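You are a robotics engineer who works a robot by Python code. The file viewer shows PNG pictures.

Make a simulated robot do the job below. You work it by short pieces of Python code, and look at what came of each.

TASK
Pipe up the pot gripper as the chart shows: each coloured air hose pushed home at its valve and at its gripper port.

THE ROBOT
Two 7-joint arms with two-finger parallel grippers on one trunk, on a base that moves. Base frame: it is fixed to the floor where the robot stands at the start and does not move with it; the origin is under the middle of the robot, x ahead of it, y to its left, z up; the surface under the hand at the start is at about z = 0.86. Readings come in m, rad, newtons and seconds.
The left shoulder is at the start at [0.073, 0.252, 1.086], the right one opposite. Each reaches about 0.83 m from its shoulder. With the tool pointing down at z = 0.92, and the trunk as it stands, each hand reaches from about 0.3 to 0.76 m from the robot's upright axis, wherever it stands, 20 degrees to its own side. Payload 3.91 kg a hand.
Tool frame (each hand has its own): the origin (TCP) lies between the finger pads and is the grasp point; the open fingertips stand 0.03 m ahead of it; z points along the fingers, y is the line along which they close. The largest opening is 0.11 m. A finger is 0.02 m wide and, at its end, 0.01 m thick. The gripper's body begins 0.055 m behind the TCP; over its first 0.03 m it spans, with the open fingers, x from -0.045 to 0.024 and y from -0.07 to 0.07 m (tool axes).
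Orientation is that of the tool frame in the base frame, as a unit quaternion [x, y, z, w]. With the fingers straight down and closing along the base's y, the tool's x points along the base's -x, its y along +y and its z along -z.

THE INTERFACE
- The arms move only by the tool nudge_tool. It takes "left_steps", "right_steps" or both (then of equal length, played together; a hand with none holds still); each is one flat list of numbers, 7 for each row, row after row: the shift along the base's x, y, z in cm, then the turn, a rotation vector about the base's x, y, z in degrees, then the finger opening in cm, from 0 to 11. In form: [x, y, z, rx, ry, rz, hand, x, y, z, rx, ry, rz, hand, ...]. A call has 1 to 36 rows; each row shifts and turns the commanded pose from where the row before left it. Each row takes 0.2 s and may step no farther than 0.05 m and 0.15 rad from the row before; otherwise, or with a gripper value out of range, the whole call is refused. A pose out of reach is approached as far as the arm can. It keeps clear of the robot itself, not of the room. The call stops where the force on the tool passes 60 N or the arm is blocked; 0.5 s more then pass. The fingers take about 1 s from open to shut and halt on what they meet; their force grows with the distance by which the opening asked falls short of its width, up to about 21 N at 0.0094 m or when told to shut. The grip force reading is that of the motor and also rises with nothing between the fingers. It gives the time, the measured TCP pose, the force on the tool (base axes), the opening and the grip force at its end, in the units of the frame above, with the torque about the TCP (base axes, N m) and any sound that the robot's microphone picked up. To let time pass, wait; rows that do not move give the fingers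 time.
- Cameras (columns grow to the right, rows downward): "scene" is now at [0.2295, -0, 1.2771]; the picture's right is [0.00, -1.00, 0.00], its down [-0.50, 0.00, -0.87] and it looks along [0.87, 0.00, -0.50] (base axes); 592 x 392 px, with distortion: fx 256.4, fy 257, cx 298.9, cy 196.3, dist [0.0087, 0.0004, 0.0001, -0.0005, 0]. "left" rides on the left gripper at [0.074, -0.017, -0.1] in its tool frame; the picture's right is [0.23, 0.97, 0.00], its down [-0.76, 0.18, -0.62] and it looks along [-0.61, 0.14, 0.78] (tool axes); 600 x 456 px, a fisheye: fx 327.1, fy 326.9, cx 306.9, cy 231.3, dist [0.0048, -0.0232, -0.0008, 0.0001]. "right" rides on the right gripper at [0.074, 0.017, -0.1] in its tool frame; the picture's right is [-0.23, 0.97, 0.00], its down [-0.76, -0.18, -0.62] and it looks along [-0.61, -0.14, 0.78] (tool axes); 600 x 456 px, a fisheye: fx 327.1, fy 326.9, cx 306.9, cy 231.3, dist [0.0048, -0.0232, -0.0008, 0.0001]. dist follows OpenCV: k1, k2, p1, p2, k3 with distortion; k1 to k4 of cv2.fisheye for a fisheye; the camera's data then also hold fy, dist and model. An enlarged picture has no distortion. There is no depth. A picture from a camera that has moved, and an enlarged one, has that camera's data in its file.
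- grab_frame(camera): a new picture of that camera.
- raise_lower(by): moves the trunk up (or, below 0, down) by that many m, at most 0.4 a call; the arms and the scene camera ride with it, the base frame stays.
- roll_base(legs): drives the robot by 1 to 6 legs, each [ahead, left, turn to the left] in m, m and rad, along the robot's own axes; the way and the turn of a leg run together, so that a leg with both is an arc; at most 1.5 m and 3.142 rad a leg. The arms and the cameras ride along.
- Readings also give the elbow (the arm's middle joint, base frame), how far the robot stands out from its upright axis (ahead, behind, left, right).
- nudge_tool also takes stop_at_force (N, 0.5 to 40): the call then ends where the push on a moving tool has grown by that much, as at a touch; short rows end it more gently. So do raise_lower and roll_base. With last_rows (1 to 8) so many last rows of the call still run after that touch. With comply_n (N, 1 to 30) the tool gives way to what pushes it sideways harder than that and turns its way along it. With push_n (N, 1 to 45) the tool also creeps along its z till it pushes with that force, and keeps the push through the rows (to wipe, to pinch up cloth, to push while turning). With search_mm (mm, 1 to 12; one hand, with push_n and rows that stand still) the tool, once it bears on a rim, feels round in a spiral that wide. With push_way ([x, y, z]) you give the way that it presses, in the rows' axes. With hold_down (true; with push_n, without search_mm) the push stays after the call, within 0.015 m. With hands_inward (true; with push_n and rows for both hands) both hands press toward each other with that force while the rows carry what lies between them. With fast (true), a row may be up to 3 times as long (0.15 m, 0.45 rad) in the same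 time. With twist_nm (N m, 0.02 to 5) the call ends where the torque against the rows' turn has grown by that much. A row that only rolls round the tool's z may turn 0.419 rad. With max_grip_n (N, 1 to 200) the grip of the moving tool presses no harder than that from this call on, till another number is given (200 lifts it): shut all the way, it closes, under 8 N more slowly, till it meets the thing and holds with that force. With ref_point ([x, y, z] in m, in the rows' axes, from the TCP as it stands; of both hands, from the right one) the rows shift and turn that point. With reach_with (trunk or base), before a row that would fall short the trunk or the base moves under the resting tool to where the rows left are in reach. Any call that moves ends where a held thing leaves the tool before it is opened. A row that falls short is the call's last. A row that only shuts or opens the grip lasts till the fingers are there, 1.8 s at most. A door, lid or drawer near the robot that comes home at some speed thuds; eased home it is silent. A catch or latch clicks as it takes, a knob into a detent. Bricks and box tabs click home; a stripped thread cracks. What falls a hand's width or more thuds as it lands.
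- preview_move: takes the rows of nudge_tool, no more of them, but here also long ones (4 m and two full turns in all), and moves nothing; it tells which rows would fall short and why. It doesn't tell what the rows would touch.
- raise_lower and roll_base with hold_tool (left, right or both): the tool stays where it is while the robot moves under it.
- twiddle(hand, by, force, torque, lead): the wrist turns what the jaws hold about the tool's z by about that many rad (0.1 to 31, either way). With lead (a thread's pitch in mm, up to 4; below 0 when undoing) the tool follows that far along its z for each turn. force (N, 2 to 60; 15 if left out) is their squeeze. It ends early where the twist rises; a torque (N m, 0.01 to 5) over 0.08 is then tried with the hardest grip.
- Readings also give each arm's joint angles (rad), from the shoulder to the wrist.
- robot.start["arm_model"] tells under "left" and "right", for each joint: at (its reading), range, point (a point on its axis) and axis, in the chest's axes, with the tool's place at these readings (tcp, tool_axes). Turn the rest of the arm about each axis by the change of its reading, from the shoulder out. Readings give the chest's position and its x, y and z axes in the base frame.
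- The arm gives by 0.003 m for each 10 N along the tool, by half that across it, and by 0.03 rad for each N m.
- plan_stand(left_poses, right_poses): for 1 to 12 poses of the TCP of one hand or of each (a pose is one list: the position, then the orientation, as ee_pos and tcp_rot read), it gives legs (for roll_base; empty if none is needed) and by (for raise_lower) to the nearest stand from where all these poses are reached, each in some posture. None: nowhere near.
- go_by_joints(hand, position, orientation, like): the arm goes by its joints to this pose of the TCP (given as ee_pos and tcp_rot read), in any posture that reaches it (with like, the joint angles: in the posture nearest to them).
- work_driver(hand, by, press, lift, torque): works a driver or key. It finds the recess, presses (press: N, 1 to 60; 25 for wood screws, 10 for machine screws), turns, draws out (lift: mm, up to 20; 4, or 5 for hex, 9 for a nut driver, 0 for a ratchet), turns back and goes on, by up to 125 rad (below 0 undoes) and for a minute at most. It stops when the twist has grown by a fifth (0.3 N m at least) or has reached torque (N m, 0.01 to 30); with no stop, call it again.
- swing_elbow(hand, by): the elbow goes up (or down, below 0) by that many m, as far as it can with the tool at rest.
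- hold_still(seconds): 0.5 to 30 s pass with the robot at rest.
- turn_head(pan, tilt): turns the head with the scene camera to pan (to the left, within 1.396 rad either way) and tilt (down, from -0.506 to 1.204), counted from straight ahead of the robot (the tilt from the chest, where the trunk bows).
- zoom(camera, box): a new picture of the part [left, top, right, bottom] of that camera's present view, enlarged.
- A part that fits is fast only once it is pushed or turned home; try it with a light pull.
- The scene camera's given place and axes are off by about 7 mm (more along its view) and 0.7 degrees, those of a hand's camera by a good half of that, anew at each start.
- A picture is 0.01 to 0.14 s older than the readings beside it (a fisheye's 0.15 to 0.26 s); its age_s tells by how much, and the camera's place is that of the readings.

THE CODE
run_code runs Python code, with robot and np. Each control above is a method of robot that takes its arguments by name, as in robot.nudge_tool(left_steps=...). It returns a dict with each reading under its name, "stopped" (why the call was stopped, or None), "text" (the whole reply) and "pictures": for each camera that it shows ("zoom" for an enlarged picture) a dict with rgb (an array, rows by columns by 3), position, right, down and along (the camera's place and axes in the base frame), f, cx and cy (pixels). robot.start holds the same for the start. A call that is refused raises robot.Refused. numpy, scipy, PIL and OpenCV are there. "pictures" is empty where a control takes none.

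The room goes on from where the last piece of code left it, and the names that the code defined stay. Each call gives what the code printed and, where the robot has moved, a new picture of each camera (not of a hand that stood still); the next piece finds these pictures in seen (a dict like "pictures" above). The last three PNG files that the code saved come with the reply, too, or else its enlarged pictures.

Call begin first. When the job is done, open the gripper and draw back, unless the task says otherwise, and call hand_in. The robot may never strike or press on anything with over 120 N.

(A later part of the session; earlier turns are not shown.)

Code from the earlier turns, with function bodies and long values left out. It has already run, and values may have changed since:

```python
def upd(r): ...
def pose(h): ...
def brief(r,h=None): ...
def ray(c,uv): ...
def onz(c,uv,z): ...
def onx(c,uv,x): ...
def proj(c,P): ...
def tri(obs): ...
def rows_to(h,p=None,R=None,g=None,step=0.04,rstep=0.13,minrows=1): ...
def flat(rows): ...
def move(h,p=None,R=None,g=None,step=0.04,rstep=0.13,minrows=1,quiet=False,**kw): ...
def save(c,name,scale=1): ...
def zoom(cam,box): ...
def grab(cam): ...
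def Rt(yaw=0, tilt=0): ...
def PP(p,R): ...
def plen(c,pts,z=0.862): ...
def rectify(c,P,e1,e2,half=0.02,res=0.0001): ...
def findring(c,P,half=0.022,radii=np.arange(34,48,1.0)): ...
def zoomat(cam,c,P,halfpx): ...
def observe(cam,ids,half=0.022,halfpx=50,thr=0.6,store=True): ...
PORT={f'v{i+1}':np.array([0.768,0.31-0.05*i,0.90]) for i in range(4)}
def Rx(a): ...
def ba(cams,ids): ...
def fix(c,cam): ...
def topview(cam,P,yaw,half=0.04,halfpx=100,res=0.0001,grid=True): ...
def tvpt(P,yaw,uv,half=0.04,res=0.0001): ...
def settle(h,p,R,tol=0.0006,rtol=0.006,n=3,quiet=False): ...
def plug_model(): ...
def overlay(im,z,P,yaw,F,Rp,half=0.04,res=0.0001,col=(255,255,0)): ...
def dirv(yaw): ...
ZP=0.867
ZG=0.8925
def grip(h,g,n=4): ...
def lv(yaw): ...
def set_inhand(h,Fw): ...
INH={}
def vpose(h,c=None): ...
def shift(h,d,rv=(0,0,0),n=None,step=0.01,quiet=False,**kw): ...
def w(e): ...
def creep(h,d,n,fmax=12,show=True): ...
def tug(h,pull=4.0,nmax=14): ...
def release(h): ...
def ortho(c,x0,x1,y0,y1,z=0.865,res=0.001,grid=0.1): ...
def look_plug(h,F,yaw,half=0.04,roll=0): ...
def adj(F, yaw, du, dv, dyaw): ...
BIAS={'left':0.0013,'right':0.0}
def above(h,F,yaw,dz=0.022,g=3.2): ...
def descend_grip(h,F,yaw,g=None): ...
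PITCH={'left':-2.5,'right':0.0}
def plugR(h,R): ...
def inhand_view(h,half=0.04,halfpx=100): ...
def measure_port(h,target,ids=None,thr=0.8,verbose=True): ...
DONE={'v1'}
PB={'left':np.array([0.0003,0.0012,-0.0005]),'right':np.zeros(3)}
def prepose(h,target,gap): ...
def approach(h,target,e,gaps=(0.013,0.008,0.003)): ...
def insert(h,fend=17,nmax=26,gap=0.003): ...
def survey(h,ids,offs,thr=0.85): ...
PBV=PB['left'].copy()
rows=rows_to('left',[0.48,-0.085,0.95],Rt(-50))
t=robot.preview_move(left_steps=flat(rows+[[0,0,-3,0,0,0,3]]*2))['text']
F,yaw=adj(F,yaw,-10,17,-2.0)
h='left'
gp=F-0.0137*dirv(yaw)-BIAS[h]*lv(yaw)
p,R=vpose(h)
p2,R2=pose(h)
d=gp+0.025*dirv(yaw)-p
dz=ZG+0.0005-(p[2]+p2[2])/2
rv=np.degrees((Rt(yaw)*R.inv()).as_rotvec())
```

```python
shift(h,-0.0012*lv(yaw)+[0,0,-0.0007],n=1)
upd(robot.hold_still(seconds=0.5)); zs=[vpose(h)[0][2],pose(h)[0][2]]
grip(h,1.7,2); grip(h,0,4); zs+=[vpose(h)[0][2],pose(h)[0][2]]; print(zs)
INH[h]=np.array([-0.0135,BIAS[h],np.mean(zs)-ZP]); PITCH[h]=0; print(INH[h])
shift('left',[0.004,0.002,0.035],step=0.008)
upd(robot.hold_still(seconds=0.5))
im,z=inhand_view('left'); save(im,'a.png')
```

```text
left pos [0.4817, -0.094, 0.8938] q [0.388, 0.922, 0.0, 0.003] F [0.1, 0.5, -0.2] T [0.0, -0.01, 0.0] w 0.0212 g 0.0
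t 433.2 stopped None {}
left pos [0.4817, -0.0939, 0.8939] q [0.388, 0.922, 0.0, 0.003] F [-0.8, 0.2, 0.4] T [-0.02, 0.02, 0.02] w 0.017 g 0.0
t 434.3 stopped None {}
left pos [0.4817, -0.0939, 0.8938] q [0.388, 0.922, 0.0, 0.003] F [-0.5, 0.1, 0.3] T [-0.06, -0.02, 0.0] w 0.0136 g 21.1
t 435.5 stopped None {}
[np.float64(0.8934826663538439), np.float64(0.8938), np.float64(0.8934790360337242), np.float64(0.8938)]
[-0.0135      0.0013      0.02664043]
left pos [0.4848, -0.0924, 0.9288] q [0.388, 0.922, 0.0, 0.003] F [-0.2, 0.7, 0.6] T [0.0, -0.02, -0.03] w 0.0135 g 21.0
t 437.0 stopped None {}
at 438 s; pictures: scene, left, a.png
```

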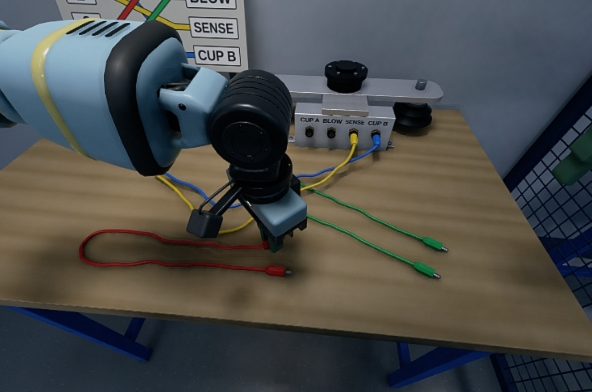

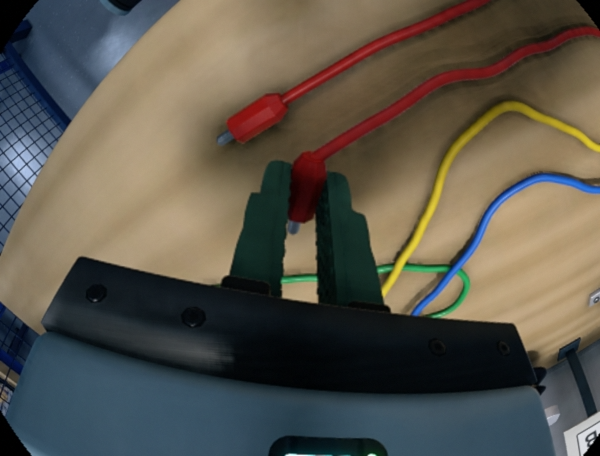

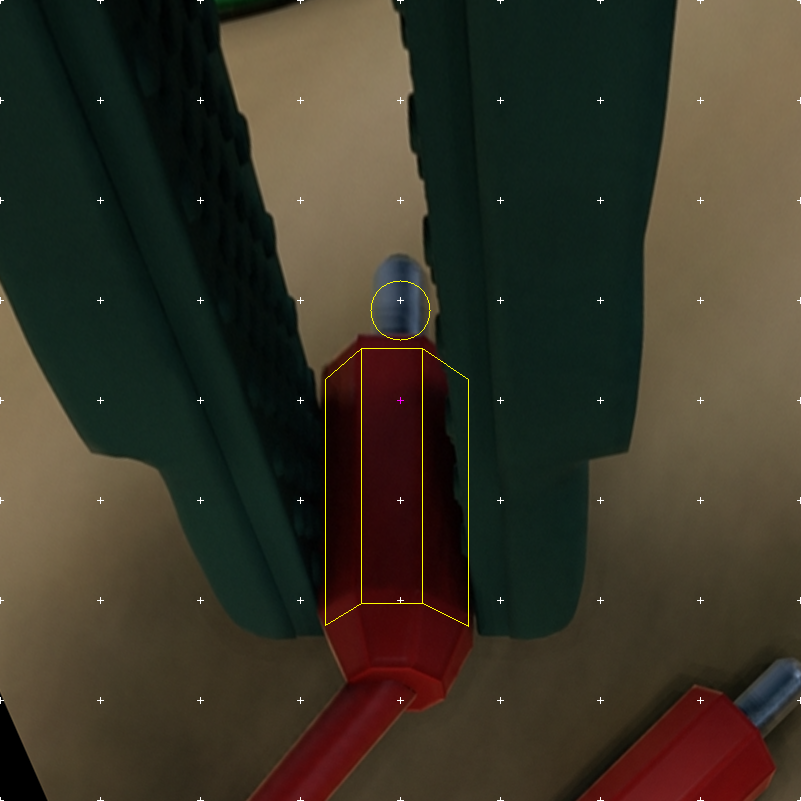

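```python
INH['left']=np.array([-0.0148,0.0013,0.0263]); PITCH['left']=0.3; PB['left']=PBV.copy()
move('left',[0.51,-0.03,1.08],Rt(-45),step=0.015,stop_at_force=6)
r=upd(robot.roll_base(legs=[[0.11,0.165,0.0]],stop_at_force=8)); print(r['robot x, y, heading'],r['stopped'],r['stands out']); brief(r)
upd(robot.turn_head(pan=0.1,tilt=0.85))
move('left',[0.69,0.205,1.04],Rt(-10),step=0.012,rstep=0.08,stop_at_force=6)
```

```text
left pos [0.5106, -0.0293, 1.0802] q [0.384, 0.924, 0.0, 0.0] F [-0.1, 0.5, -0.2] T [-0.03, 0.04, 0.02] w 0.0135 g 21.0
t 444.5 stopped None {}
[0.1752, 0.0035, -0.001] None [0.506, 0.306, 0.474, 0.58]
left pos [0.6223, 0.1336, 1.0795] q [0.386, 0.923, -0.001, -0.004] F [0.0, 0.6, 0.0] T [-0.03, 0.01, 0.01] w 0.0135 g 21.1
right pos [0.5976, -0.2734, 1.0997] q [0.004, 1.0, 0.0, 0.0] F [-0.6, 0.2, -0.5] T [0.0, 0.01, -0.04] w 0.0598 g 0.1
t 449.1 stopped None {}
left pos [0.6896, 0.2047, 1.0408] q [0.087, 0.996, -0.002, 0.001] F [-0.4, -0.6, -1.1] T [-0.03, 0.02, 0.0] w 0.0135 g 20.4
t 454.8 stopped None {}
at 455 s; pictures: scene, right, left
```

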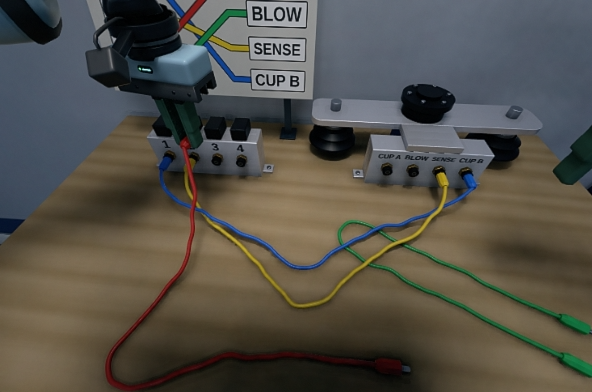

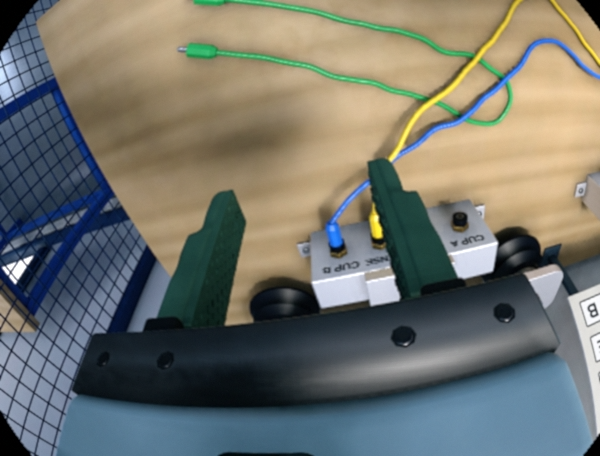

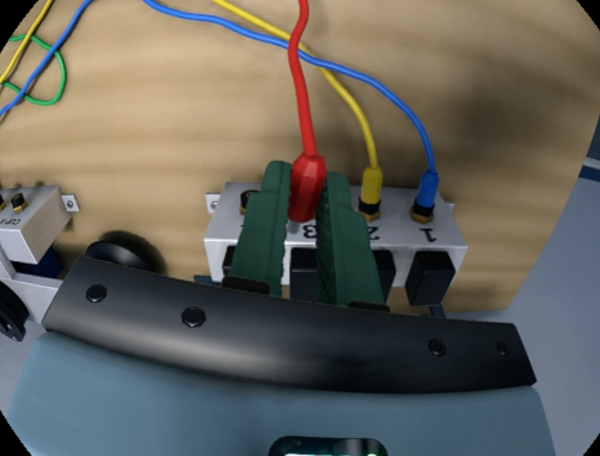

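```python
p,R=prepose('left','v3',0.02)
move('left',p+[0,0,0.003],R,step=0.012,rstep=0.08,stop_at_force=6)
upd(robot.hold_still(seconds=0.8))
e,rv,im=measure_port('left','v3')
if abs(e[1])<0.008 and abs(e[2])<0.008 and e[0]>0.013:
    approach('left','v3',e)
im,z=inhand_view('left',half=0.035,halfpx=80); save(im,'a.png')
```

```text
left pos [0.7136, 0.2106, 0.9392] q [-0.007, 1.0, 0.0, -0.004] F [-0.9, -0.7, -1.2] T [-0.02, 0.0, -0.02] w 0.0135 g 21.2
t 459.3 stopped None {}
v3 [ 0.   0.8 -0.7] 0.5 38 | v4 [ 0.   1.5 -0.3] 0.93 38 | 
port corr mm [ 1.   1.  -1.7] [-0.07 -0.    0.14]  tip->port (along,left,up) mm [20.7  0.6 -3.5] rot err [ 0.06 -0.07  0.3 ] vpose [0.7141 0.2101 0.9392]
v3 [0.  0.9 0.6] 0.47 38 | v4 [0.  2.1 0.9] 0.92 38 | 
port corr mm [ 2.   1.3 -1.5] [-0.04 -0.    0.14]  tip->port (along,left,up) mm [12.8  0.1  0.3] rot err [ 0.04 -0.25  0.42] vpose [0.723  0.2111 0.9357]
v3 [0.  1.2 0.4] 0.5 38 | v4 [0.  2.3 0.8] 0.91 38 | 
port corr mm [ 1.7  1.6 -1.5] [-0.06 -0.    0.16]  tip->port (along,left,up) mm [8.2 0.8 0.4] rot err [ 0.06 -0.12  0.3 ] vpose [0.7274 0.2107 0.9355]
v3 [ 0.  -5.5  5.5] 0.14 38 | v4 [ 0.   1.4 -0.8] 0.93 38 | 
port corr mm [ 0.   1.4 -0.8] [ 0.01  0.   -0.01]  tip->port (along,left,up) mm [2.6 0.3 1.2] rot err [-0.01 -0.25  0.3 ] vpose [0.7313 0.211  0.9355]
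final est [2.8 0.2 0.7] F [-0.3, -0.2, 0.1]
at 466 s; pictures: scene, left, a.png
```

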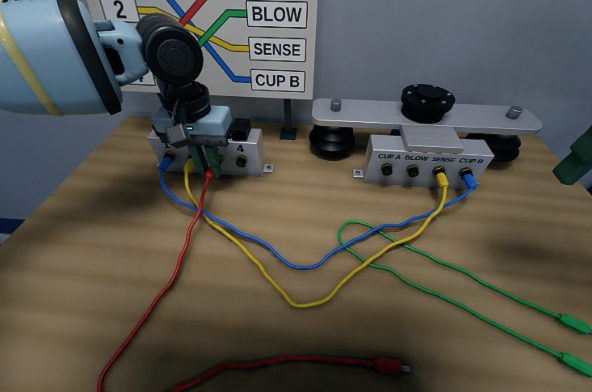

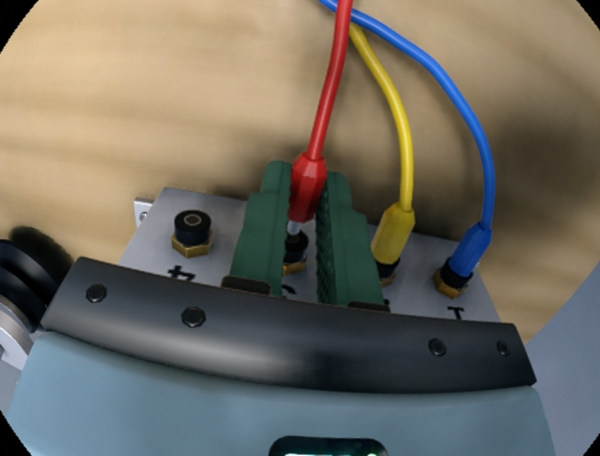

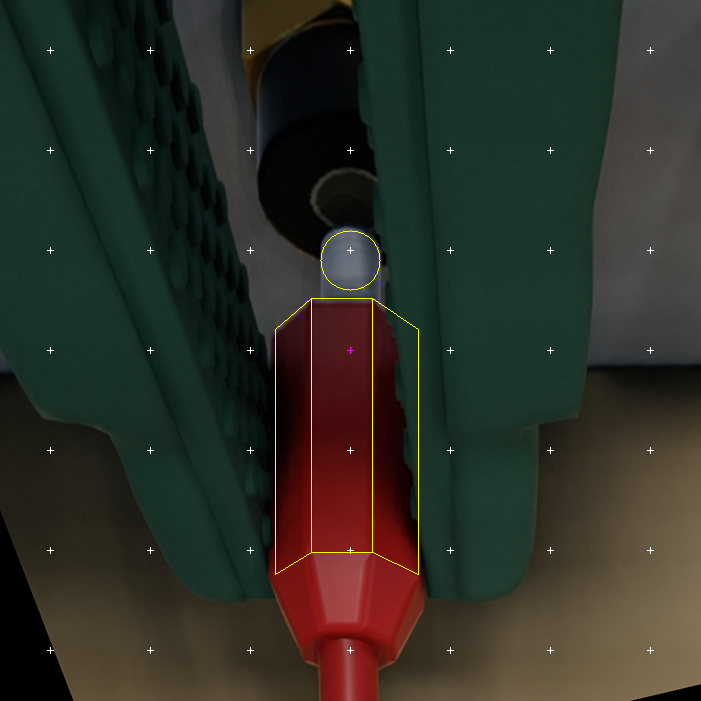

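```python
shift('left',w(np.array([0,-0.0002,0.0002])),n=1,quiet=True)
ok=insert('left'); print(ok)
im,z=inhand_view('left',half=0.035,halfpx=80); save(im,'a.png')
```

```text
0 1.5 vp [733.2 211.3 936.6] F [-0.2  1.  -0.6] T [-0.01, -0.03, 0.02] 0.0135 []
1 3.0 vp [734.9 211.  937.6] F [-0.3 -0.4 -0.2] T [-0.01, 0.0, 0.04] 0.0135 []
2 4.5 vp [736.5 211.3 937.2] F [-0.4  0.   0.4] T [0.01, -0.03, 0.0] 0.0135 []
3 6.0 vp [738.5 211.4 936.4] F [-1.2 -0.1 -2.6] T [-0.01, 0.04, -0.04] 0.0135 []
4 7.5 vp [739.8 211.6 936.3] F [-2.  -0.3 -0.7] T [-0.02, 0.1, 0.0] 0.0135 []
5 9.0 vp [739.8 211.1 936. ] F [-3.9 -0.9 -1.2] T [-0.02, 0.12, -0.03] 0.0135 []
6 10.5 vp [742.2 210.7 936.7] F [-3.3 -0.7 -2. ] T [-0.06, 0.13, -0.02] 0.0135 []
7 12.0 vp [742.9 211.1 936.7] F [-6.4  0.1 -1. ] T [-0.01, 0.14, 0.01] 0.0135 []
8 13.5 vp [743.1 211.  935.5] F [-7.6  0.6  0.6] T [0.07, 0.18, -0.01] 0.0135 []
9 14.7 vp [744.3 211.6 936.9] F [-10.1  -0.1   0.4] T [-0.02, 0.22, -0.02] 0.0135 []
10 15.9 vp [745.2 210.7 936.8] F [-11.1  -0.9   0.6] T [-0.02, 0.24, 0.0] 0.0135 []
11 17.1 vp [746.9 210.4 936.3] F [-9.1  1.2 -0.1] T [0.04, 0.23, 0.03] 0.0135 []
12 18.3 vp [748.4 211.6 935.3] F [-8.9  1.8  0. ] T [0.05, 0.2, 0.07] 0.0135 ['heard: snap']
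13 19.5 vp [748.5 211.1 936. ] F [-10.   -0.6  -0.4] T [0.0, 0.23, -0.01] 0.0135 []
14 20.7 vp [747.8 211.3 936.9] F [-12.6  -0.2  -0.1] T [0.0, 0.23, -0.02] 0.0135 []
15 21.9 vp [749.1 211.  936.4] F [-16.1   0.5   1.1] T [-0.05, 0.31, 0.04] 0.0135 []
True
at 481 s; pictures: scene, left, a.png
```

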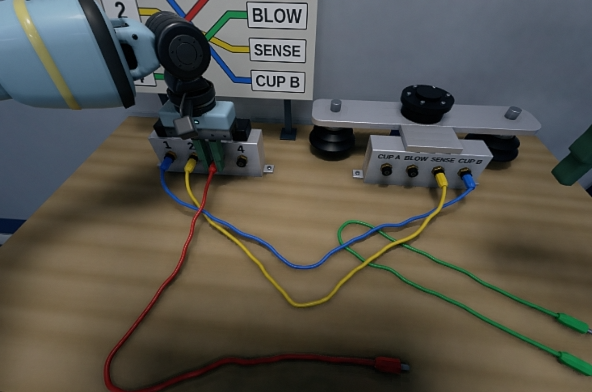

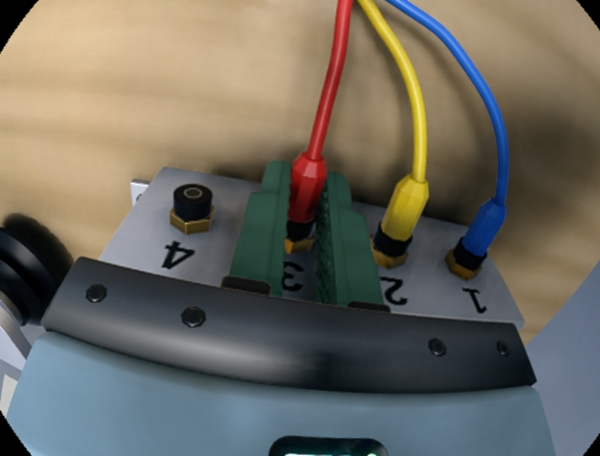

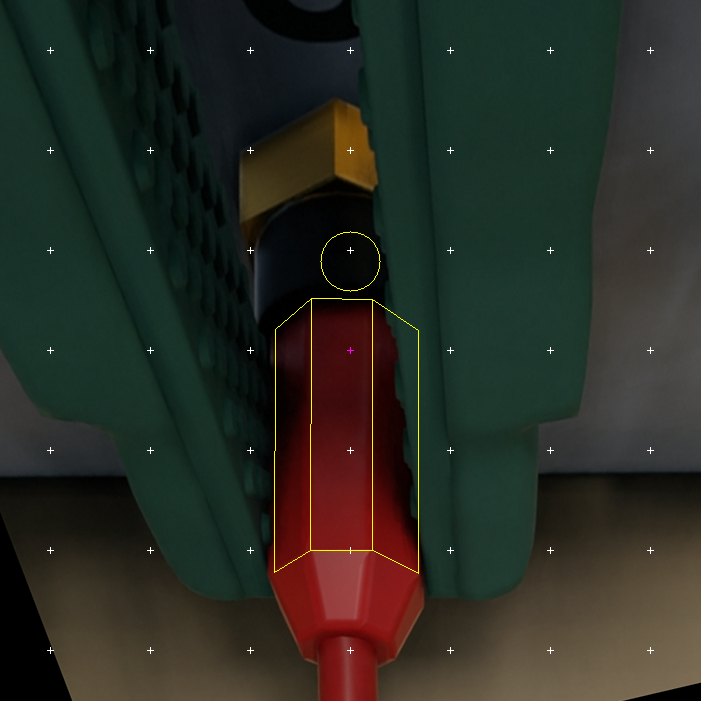

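```python
tug('left',pull=3.5)
DONE.add('v3')
release('left')
move('left',[0.62,0.32,1.09],Rt(0),g=6)
r=upd(robot.roll_base(legs=[[-0.10,0.0,0.0]],stop_at_force=15)); print(r['robot x, y, heading'],r['stopped'],r['stands out']); brief(r)
upd(robot.turn_head(pan=0.0,tilt=0.85))
c=grab('scene'); save(ortho(c,0.30,0.85,-0.5,0.40,res=0.001,grid=0.1),'b.png')
rows=rows_to('right',[0.455,-0.11,0.95],Rt(-90)); print(robot.preview_move(right_steps=flat(rows+[[0,0,-3,0,0,0,3]]*2))['text'])
```

```text
0 vp [748.3 212.  935.5] F [-10.9, 0.2, -0.5] []
1 vp [748.2 212.3 935.2] F [-5.2, -0.1, 0.1] []
2 vp [747.6 211.6 935.6] F [-0.3, -0.6, -2.3] []
3 vp [748.2 211.4 936.8] F [2.6, -2.1, -3.2] []
4 vp [748.7 211.4 934.9] F [7.2, -3.0, -2.9] []
left pos [0.7479, 0.2126, 0.9358] q [-0.008, 1.0, -0.001, -0.004] F [-0.5, -2.4, -2.8] T [-0.08, 0.06, -0.04] w 0.0135 g 20.9
t 486.1 stopped None {}
left pos [0.7481, 0.2135, 0.9363] q [-0.008, 1.0, -0.001, -0.005] F [0.2, 0.2, -0.3] T [-0.02, 0.03, 0.03] w 0.0278 g 0.1
t 487.1 stopped None {}
left pos [0.7408, 0.2135, 0.9869] q [-0.008, 1.0, -0.001, -0.004] F [-0.2, 0.1, -0.6] T [-0.01, -0.02, 0.03] w 0.0278 g 0.1
t 488.7 stopped None {}
left pos [0.6178, 0.3202, 1.0884] q [-0.003, 1.0, 0.003, 0.002] F [0.5, -0.3, -0.2] T [-0.03, 0.01, 0.0] w 0.06 g 0.0
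t 490.2 stopped None {}
[0.0747, 0.0067, -0.003] None [0.496, 0.306, 0.596, 0.58]
left pos [0.5197, 0.3201, 1.0884] q [-0.003, 1.0, 0.004, 0.0] F [-0.1, -0.1, -1.1] T [-0.05, 0.0, 0.0] w 0.06 g 0.0
right pos [0.4993, -0.2739, 1.1003] q [0.004, 1.0, 0.0, 0.0] F [0.3, -1.1, -0.3] T [0.01, -0.01, 0.01] w 0.0598 g 0.0
t 493.1 stopped None {}
every row is in reach
at 494 s; pictures: scene, right, left, b.png
```

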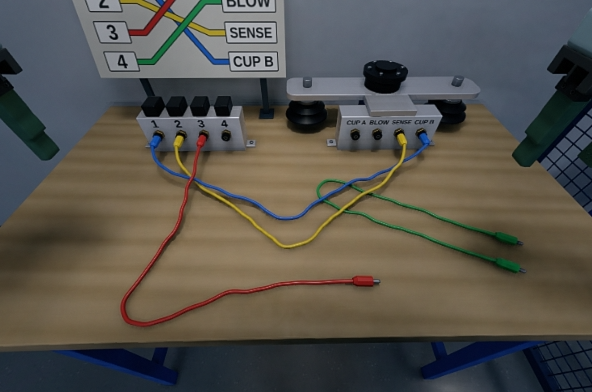

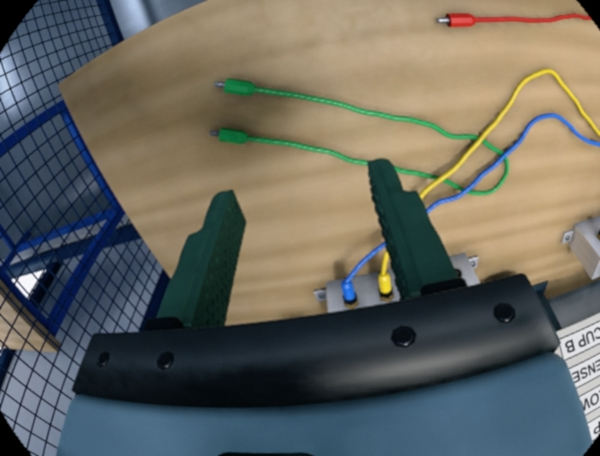

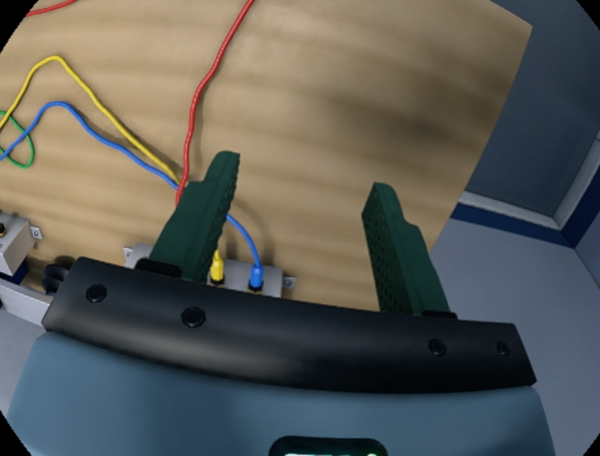

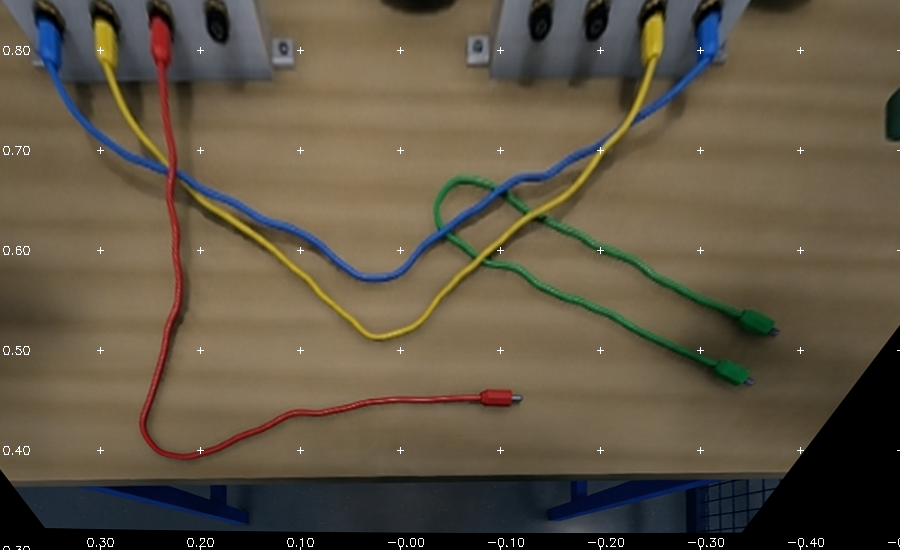

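```python
F=np.array([0.453,-0.111,ZP]); yaw=-90
move('right',[0.455,-0.10,0.97],Rt(-90),g=3.2)
gp=above('right',F,yaw,dz=0.03)
save(look_plug('right',F,yaw),'a.png')
```

```text
right pos [0.455, -0.0995, 0.9686] q [0.708, 0.706, -0.002, -0.001] F [0.0, 0.0, 1.2] T [0.01, -0.04, -0.01] w 0.0315 g 0.0
t 497.4 stopped None {}
above err mm [ 0.7  0.8 -0.3] rot [ 0.1  0.2 -0. ]
at 499 s; pictures: scene, right, a.png
```

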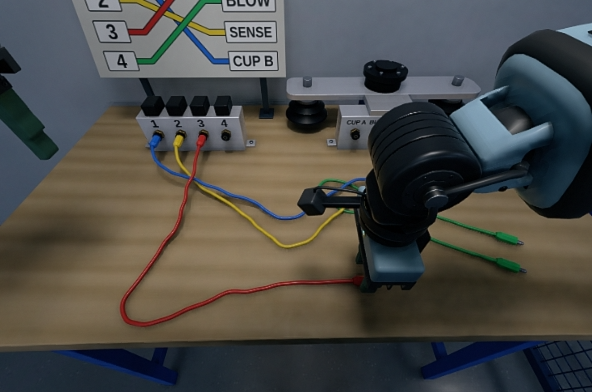

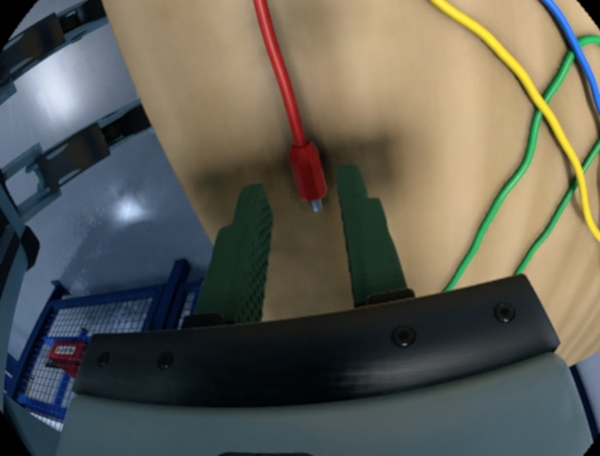

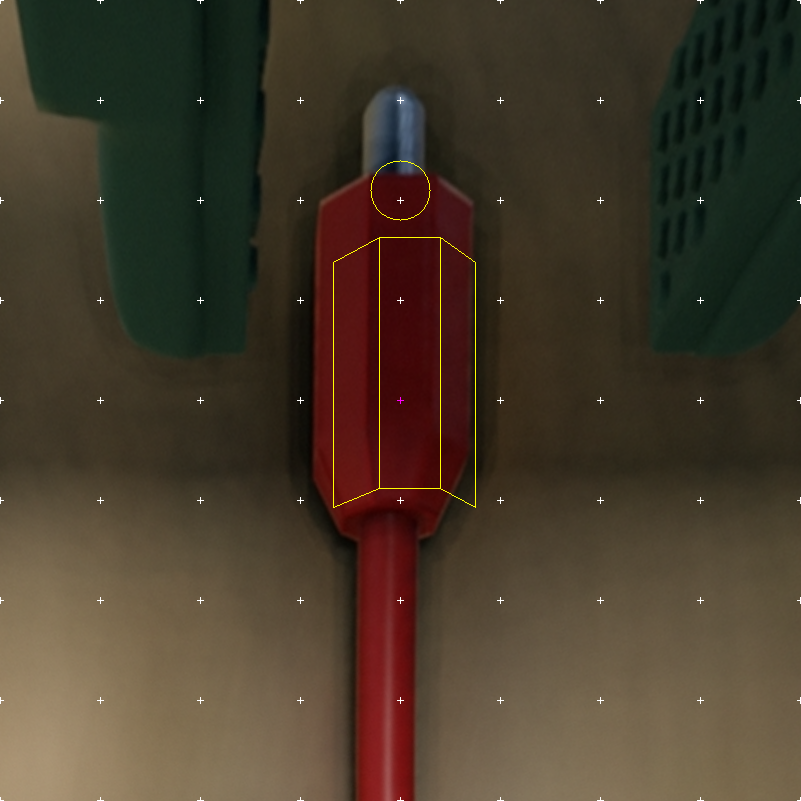

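```python
F,yaw=adj(F,yaw,-7,-63,-1.0)
descend_grip('right',F,yaw)
shift('right',[0,0,0.03],step=0.008)
upd(robot.hold_still(seconds=0.5))
PITCH['right']=0
im,z=inhand_view('right'); save(im,'a.png')
```

```text
right pos [0.453, -0.1014, 0.8926] q [0.713, 0.701, 0.0, 0.002] F [-0.7, -0.3, -0.3] T [0.02, -0.02, 0.03] w 0.0315 g 0.2
t 501.6 stopped None {}
right pos [0.4532, -0.1012, 0.8931] q [0.713, 0.701, 0.001, 0.002] F [0.7, -0.2, 0.9] T [0.04, -0.01, 0.0] w 0.0177 g 0.2
t 502.9 stopped None {}
right pos [0.4531, -0.1012, 0.8931] q [0.713, 0.701, 0.001, 0.002] F [-0.5, 0.8, 0.1] T [-0.02, -0.01, -0.02] w 0.0136 g 21.3
t 504.1 stopped None {}
z reads [0.8937 0.8931 0.8937 0.8931 0.8937 0.8931]
[-0.0137      0.0016      0.02641843]
right pos [0.4527, -0.1021, 0.9244] q [0.713, 0.701, 0.0, 0.003] F [0.0, 0.9, -0.5] T [0.0, 0.0, -0.02] w 0.0136 g 21.4
t 505.4 stopped None {}
at 506 s; pictures: scene, right, a.png
```

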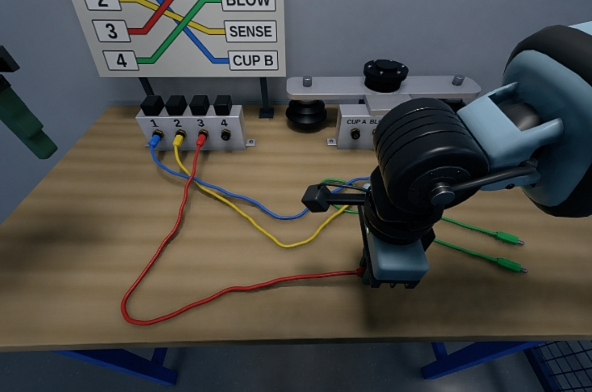

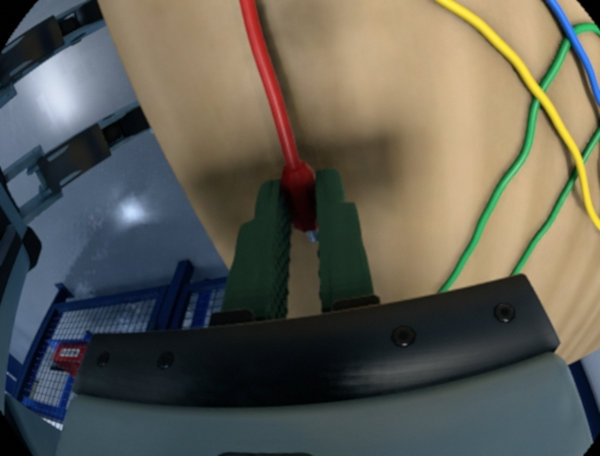

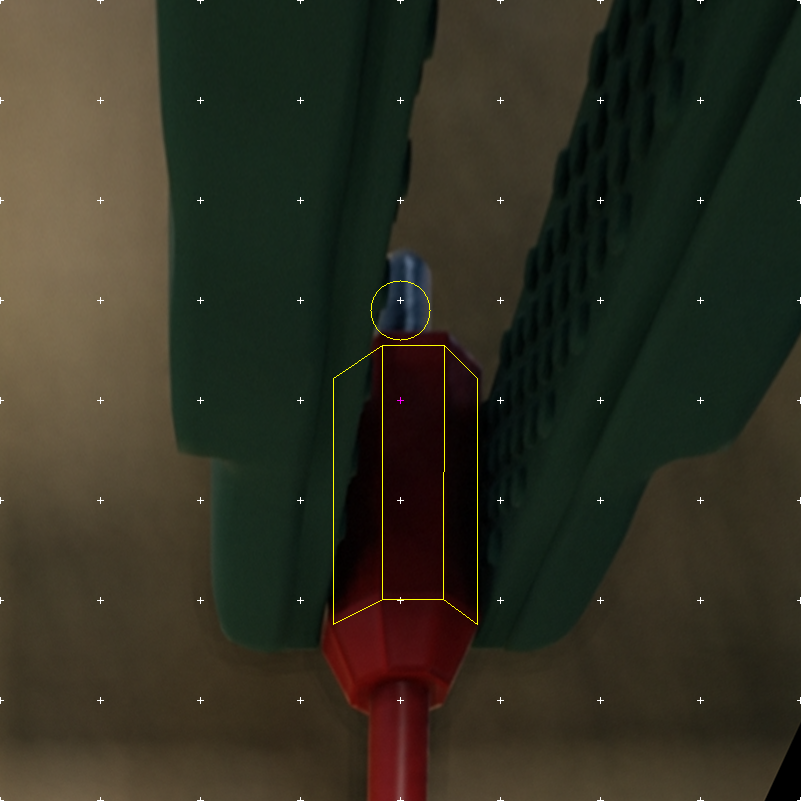

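```python
INH['right']=np.array([-0.0150,0.0014,0.0262]); PITCH['right']=0.3
move('right',[0.52,-0.13,1.08],Rt(-65),step=0.015,stop_at_force=6)
r=upd(robot.roll_base(legs=[[0.11,0.0,0.0]],stop_at_force=8)); print(r['robot x, y, heading'],r['stopped'],r['stands out']); brief(r)
move('right',[0.70,-0.13,1.03],Rt(-15),step=0.012,rstep=0.08,stop_at_force=6)
p,R=prepose('right','g1',0.021)
move('right',p+[0,0,0.004],R,step=0.012,rstep=0.08,stop_at_force=6)
upd(robot.hold_still(seconds=0.8))
e,rv,im=measure_port('right','g1')
im,z=inhand_view('right'); save(im,'a.png')
```

```text
right pos [0.5192, -0.1302, 1.0786] q [0.539, 0.842, 0.0, 0.0] F [-0.3, -0.2, -0.2] T [-0.01, -0.01, 0.01] w 0.0136 g 20.9
t 513.2 stopped None {}
[0.1847, 0.0045, -0.005] None [0.509, 0.306, 0.596, 0.478]
left pos [0.632, 0.3192, 1.0885] q [-0.003, 1.0, 0.004, -0.001] F [-0.2, 0.2, -0.3] T [0.01, -0.01, -0.01] w 0.06 g 0.1
right pos [0.6325, -0.1306, 1.0787] q [0.539, 0.842, 0.0, -0.001] F [-0.9, -0.1, 0.2] T [0.0, 0.0, 0.04] w 0.0136 g 21.1
t 515.9 stopped None {}
right pos [0.6993, -0.1298, 1.0304] q [0.129, 0.992, 0.001, 0.003] F [-0.3, -0.2, -0.9] T [0.02, -0.04, 0.01] w 0.0136 g 20.7
t 519.7 stopped None {}
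right pos [0.7168, -0.1281, 0.9409] q [-0.007, 1.0, -0.002, -0.006] F [-0.1, -0.5, 0.4] T [-0.02, -0.02, 0.02] w 0.0136 g 20.6
t 523.7 stopped None {}
g1 [0.  0.6 0. ] 0.27 40 | g2 [0.  4.4 1.9] 0.15 38 | 
port corr mm [ 0.5  0.  -0.5] [0. 0. 0.]  tip->port (along,left,up) mm [22.3  0.1 -3.3] rot err [ 0.22 -0.37  0.1 ] vpose [ 0.7178 -0.1282  0.9403]
at 525 s; pictures: scene, right, left, a.png
```

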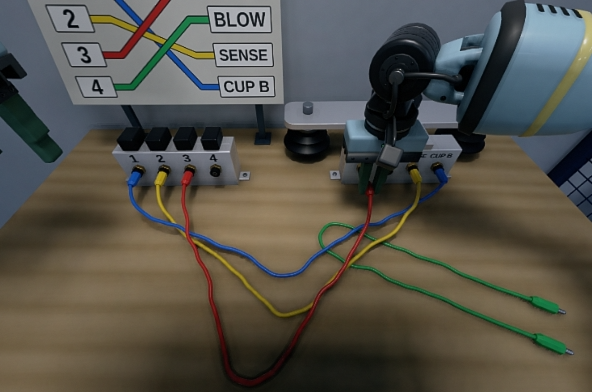

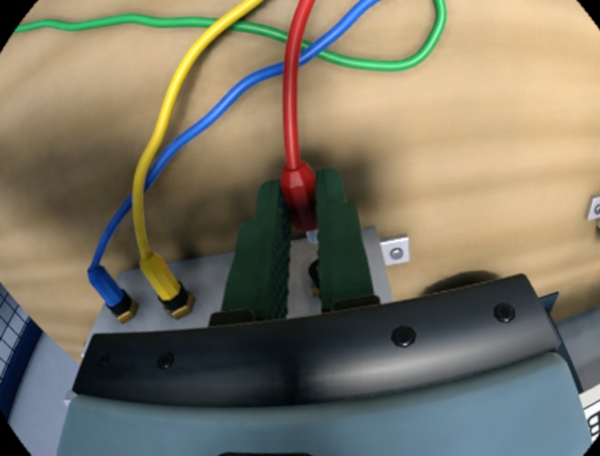

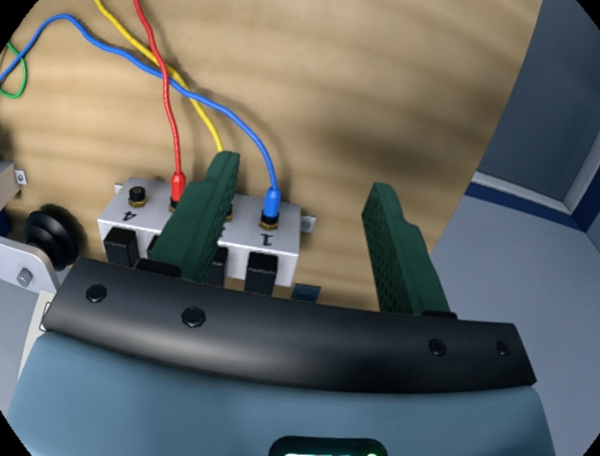

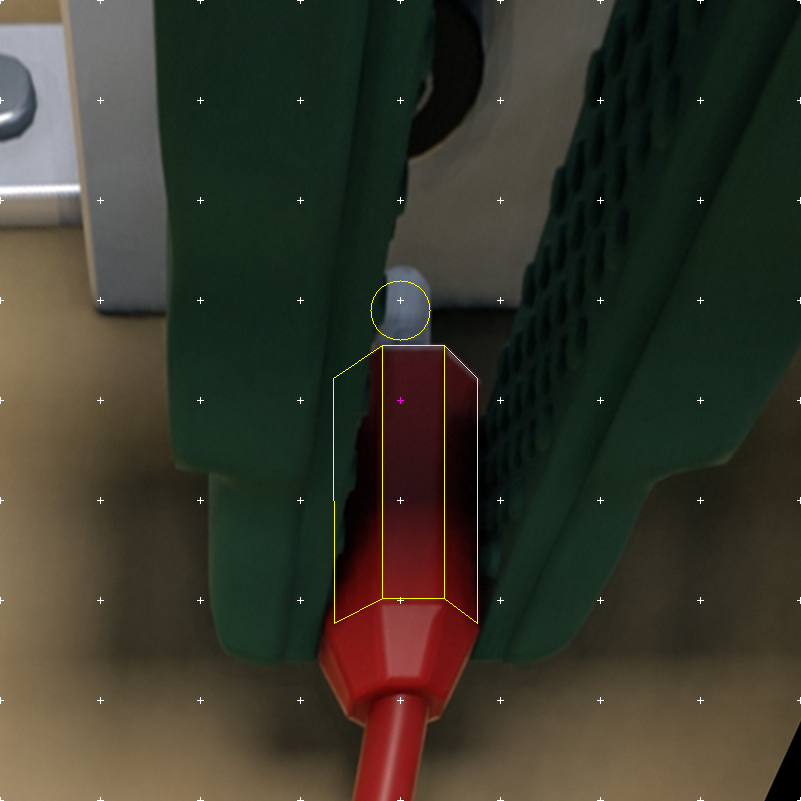

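```python
x=survey('right',['g1','g2'],[[0,0.007,0.0],[0,0.012,0.03],[-0.015,0.012,0.0],[0,-0.04,0.015],[0,-0.04,0.05],[0.004,0.006,0.0]])
```

```text
g1 [ 0.   0.5 -0.7] 0.74 | g2 [0. 0. 0.] 0.41 | 
g1 [ 0.   1.2 -1. ] 0.3 | g2 [ 0.   1.2 -0.4] 0.87 | 
g1 [ 0.   0.5 -0.5] 0.92 | g2 [ 0.  -0.7  2.5] 0.24 | 
g1 [ 0.   1.  -0.8] 0.94 | g2 [ 0.   1.1 -0.2] 0.92 | 
g1 [0.  0.3 2.6] 0.93 | g2 [ 0.  -4.9  8.2] 0.26 | 
g1 [0.  0.2 0.4] 0.86 | g2 [0.  0.3 1.2] 0.68 | 
g1 [0.  0.1 0.2] 0.29 | g2 [ 0.   1.5 -9.4] 0.19 | 
offset mm [ 1.2  0.6 -1.2] sd [1.4 0.4 1.5] res [0.4, 0.8, 1.3, 0.7, 0.4, 0.3]
at 535 s; pictures: scene, 1054_zoom.png, 1058_zoom.png, 1059_zoom.png
```

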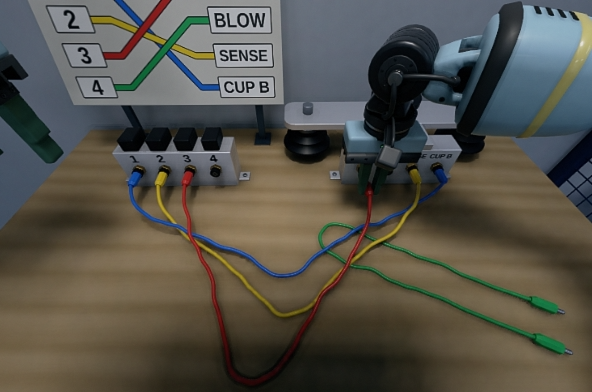

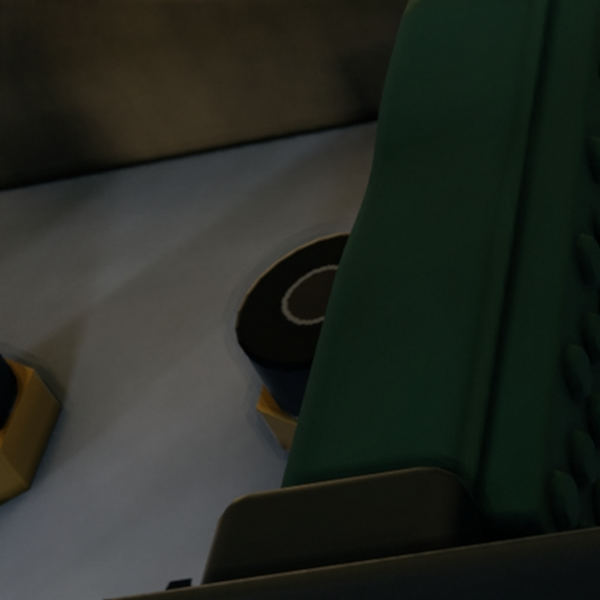

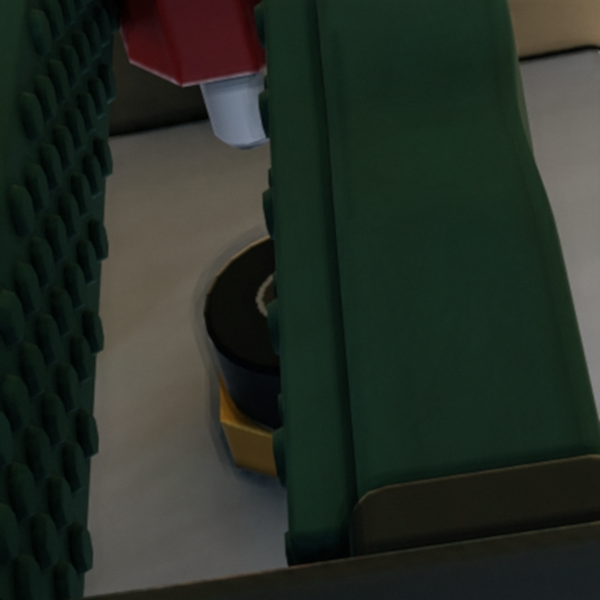

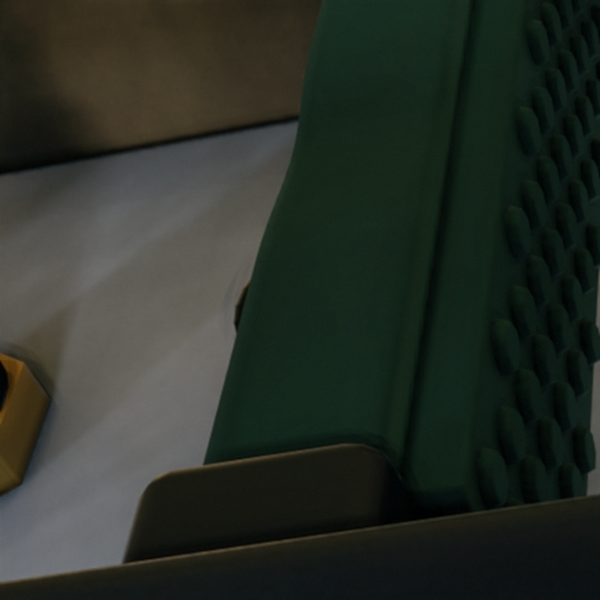

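```python
PB['right']=np.array([0.0008,0.0006,-0.0009])
e,rv,im=measure_port('right','g1')
approach('right','g1',e)
im,z=inhand_view('right',half=0.03,halfpx=70); save(im,'a.png')
c=grab('scene'); z=zoomat('scene',c,PORT['g1'],45); save(z,'b.png',1.2)
```

```text
g1 [0.  0.5 0.2] 0.28 40 | g2 [ 0.   3.8 -3.9] 0.16 38 | 
port corr mm [ 0.8  0.6 -0.9] [0. 0. 0.]  tip->port (along,left,up) mm [22.6  0.3 -3.6] rot err [ 0.3  -0.34  0.11] vpose [ 0.7177 -0.1278  0.9402]
g1 [0.  1.2 1.2] 0.51 38 | g2 [0.  2.1 2.2] 0.45 38 | 
port corr mm [ 1.4  0.9 -0.4] [0. 0. 0.]  tip->port (along,left,up) mm [12.1  0.   0. ] rot err [ 0.33 -0.29  0.04] vpose [ 0.7288 -0.127   0.937 ]
g1 [0.  0.  0.1] 0.59 38 | g2 [ 0.  -0.2  0.8] 0.65 38 | 
port corr mm [ 0.8 -0.1 -0.8] [0. 0. 0.]  tip->port (along,left,up) mm [ 8.8 -0.2 -1.4] rot err [ 0.18 -0.27  0.13] vpose [ 0.7315 -0.1279  0.938 ]
g1 [ 0.   1.3 -0.5] 0.23 38 | g2 [0.  1.5 0.1] 0.86 38 | 
port corr mm [ 0.9  0.9 -1. ] [0.   0.   0.01]  tip->port (along,left,up) mm [ 2.5 -1.   0.5] rot err [ 0.27 -0.32  0.15] vpose [ 0.7379 -0.1259  0.936 ]
final est [ 2.8 -0.6  0.3] F [-0.4, -0.4, -0.8]
at 541 s; pictures: scene, right, a.png, b.png
```

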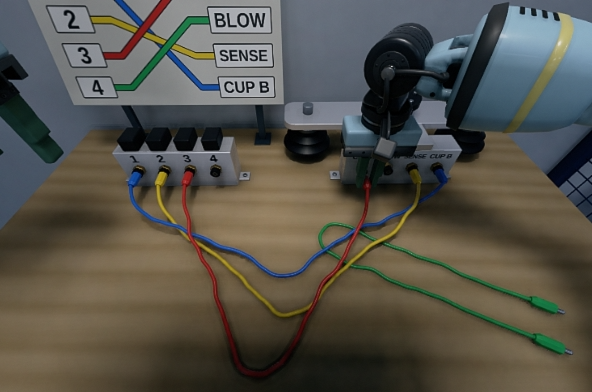

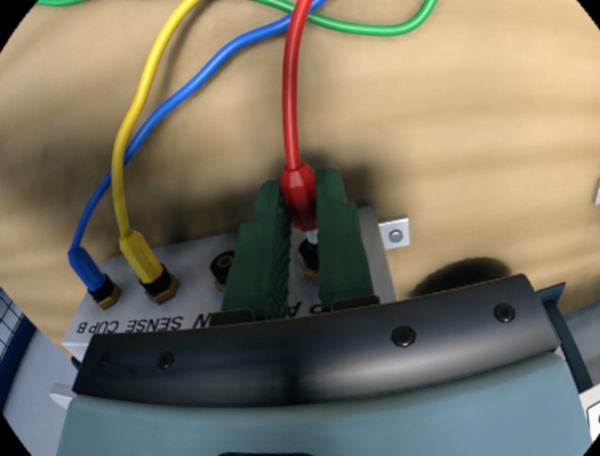

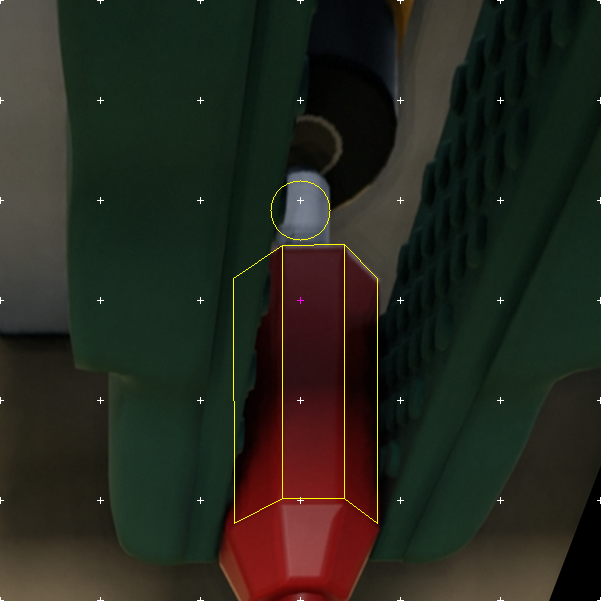

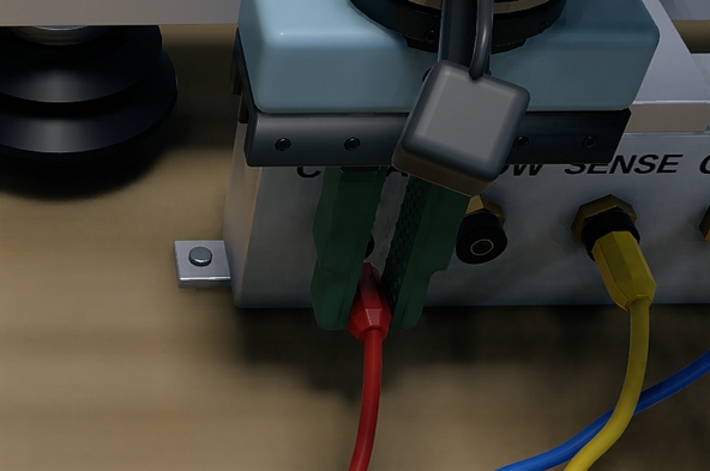

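```python
ok=insert('right'); print(ok)
im,z=inhand_view('right',half=0.03,halfpx=70); save(im,'a.png')
```

```text
0 1.5 vp [ 738.8 -127.   936.7] F [0.7 0.  0.2] T [0.0, 0.03, 0.02] 0.0136 []
1 3.0 vp [ 738.7 -126.3  936.7] F [ 0.7 -0.2 -0.3] T [0.03, -0.01, -0.05] 0.0136 []
2 4.5 vp [ 741.9 -127.1  936.8] F [-0.4  0.5  0.4] T [0.01, -0.04, 0.0] 0.0136 []
3 6.0 vp [ 741.3 -126.9  937.6] F [-1.3  0.  -0.3] T [-0.02, 0.07, 0.01] 0.0136 []
4 7.5 vp [ 742.5 -126.7  938.1] F [-7.4 -1.   0. ] T [-0.01, 0.2, 0.0] 0.0136 []
early resistance
False
at 546 s; pictures: scene, right, a.png
```

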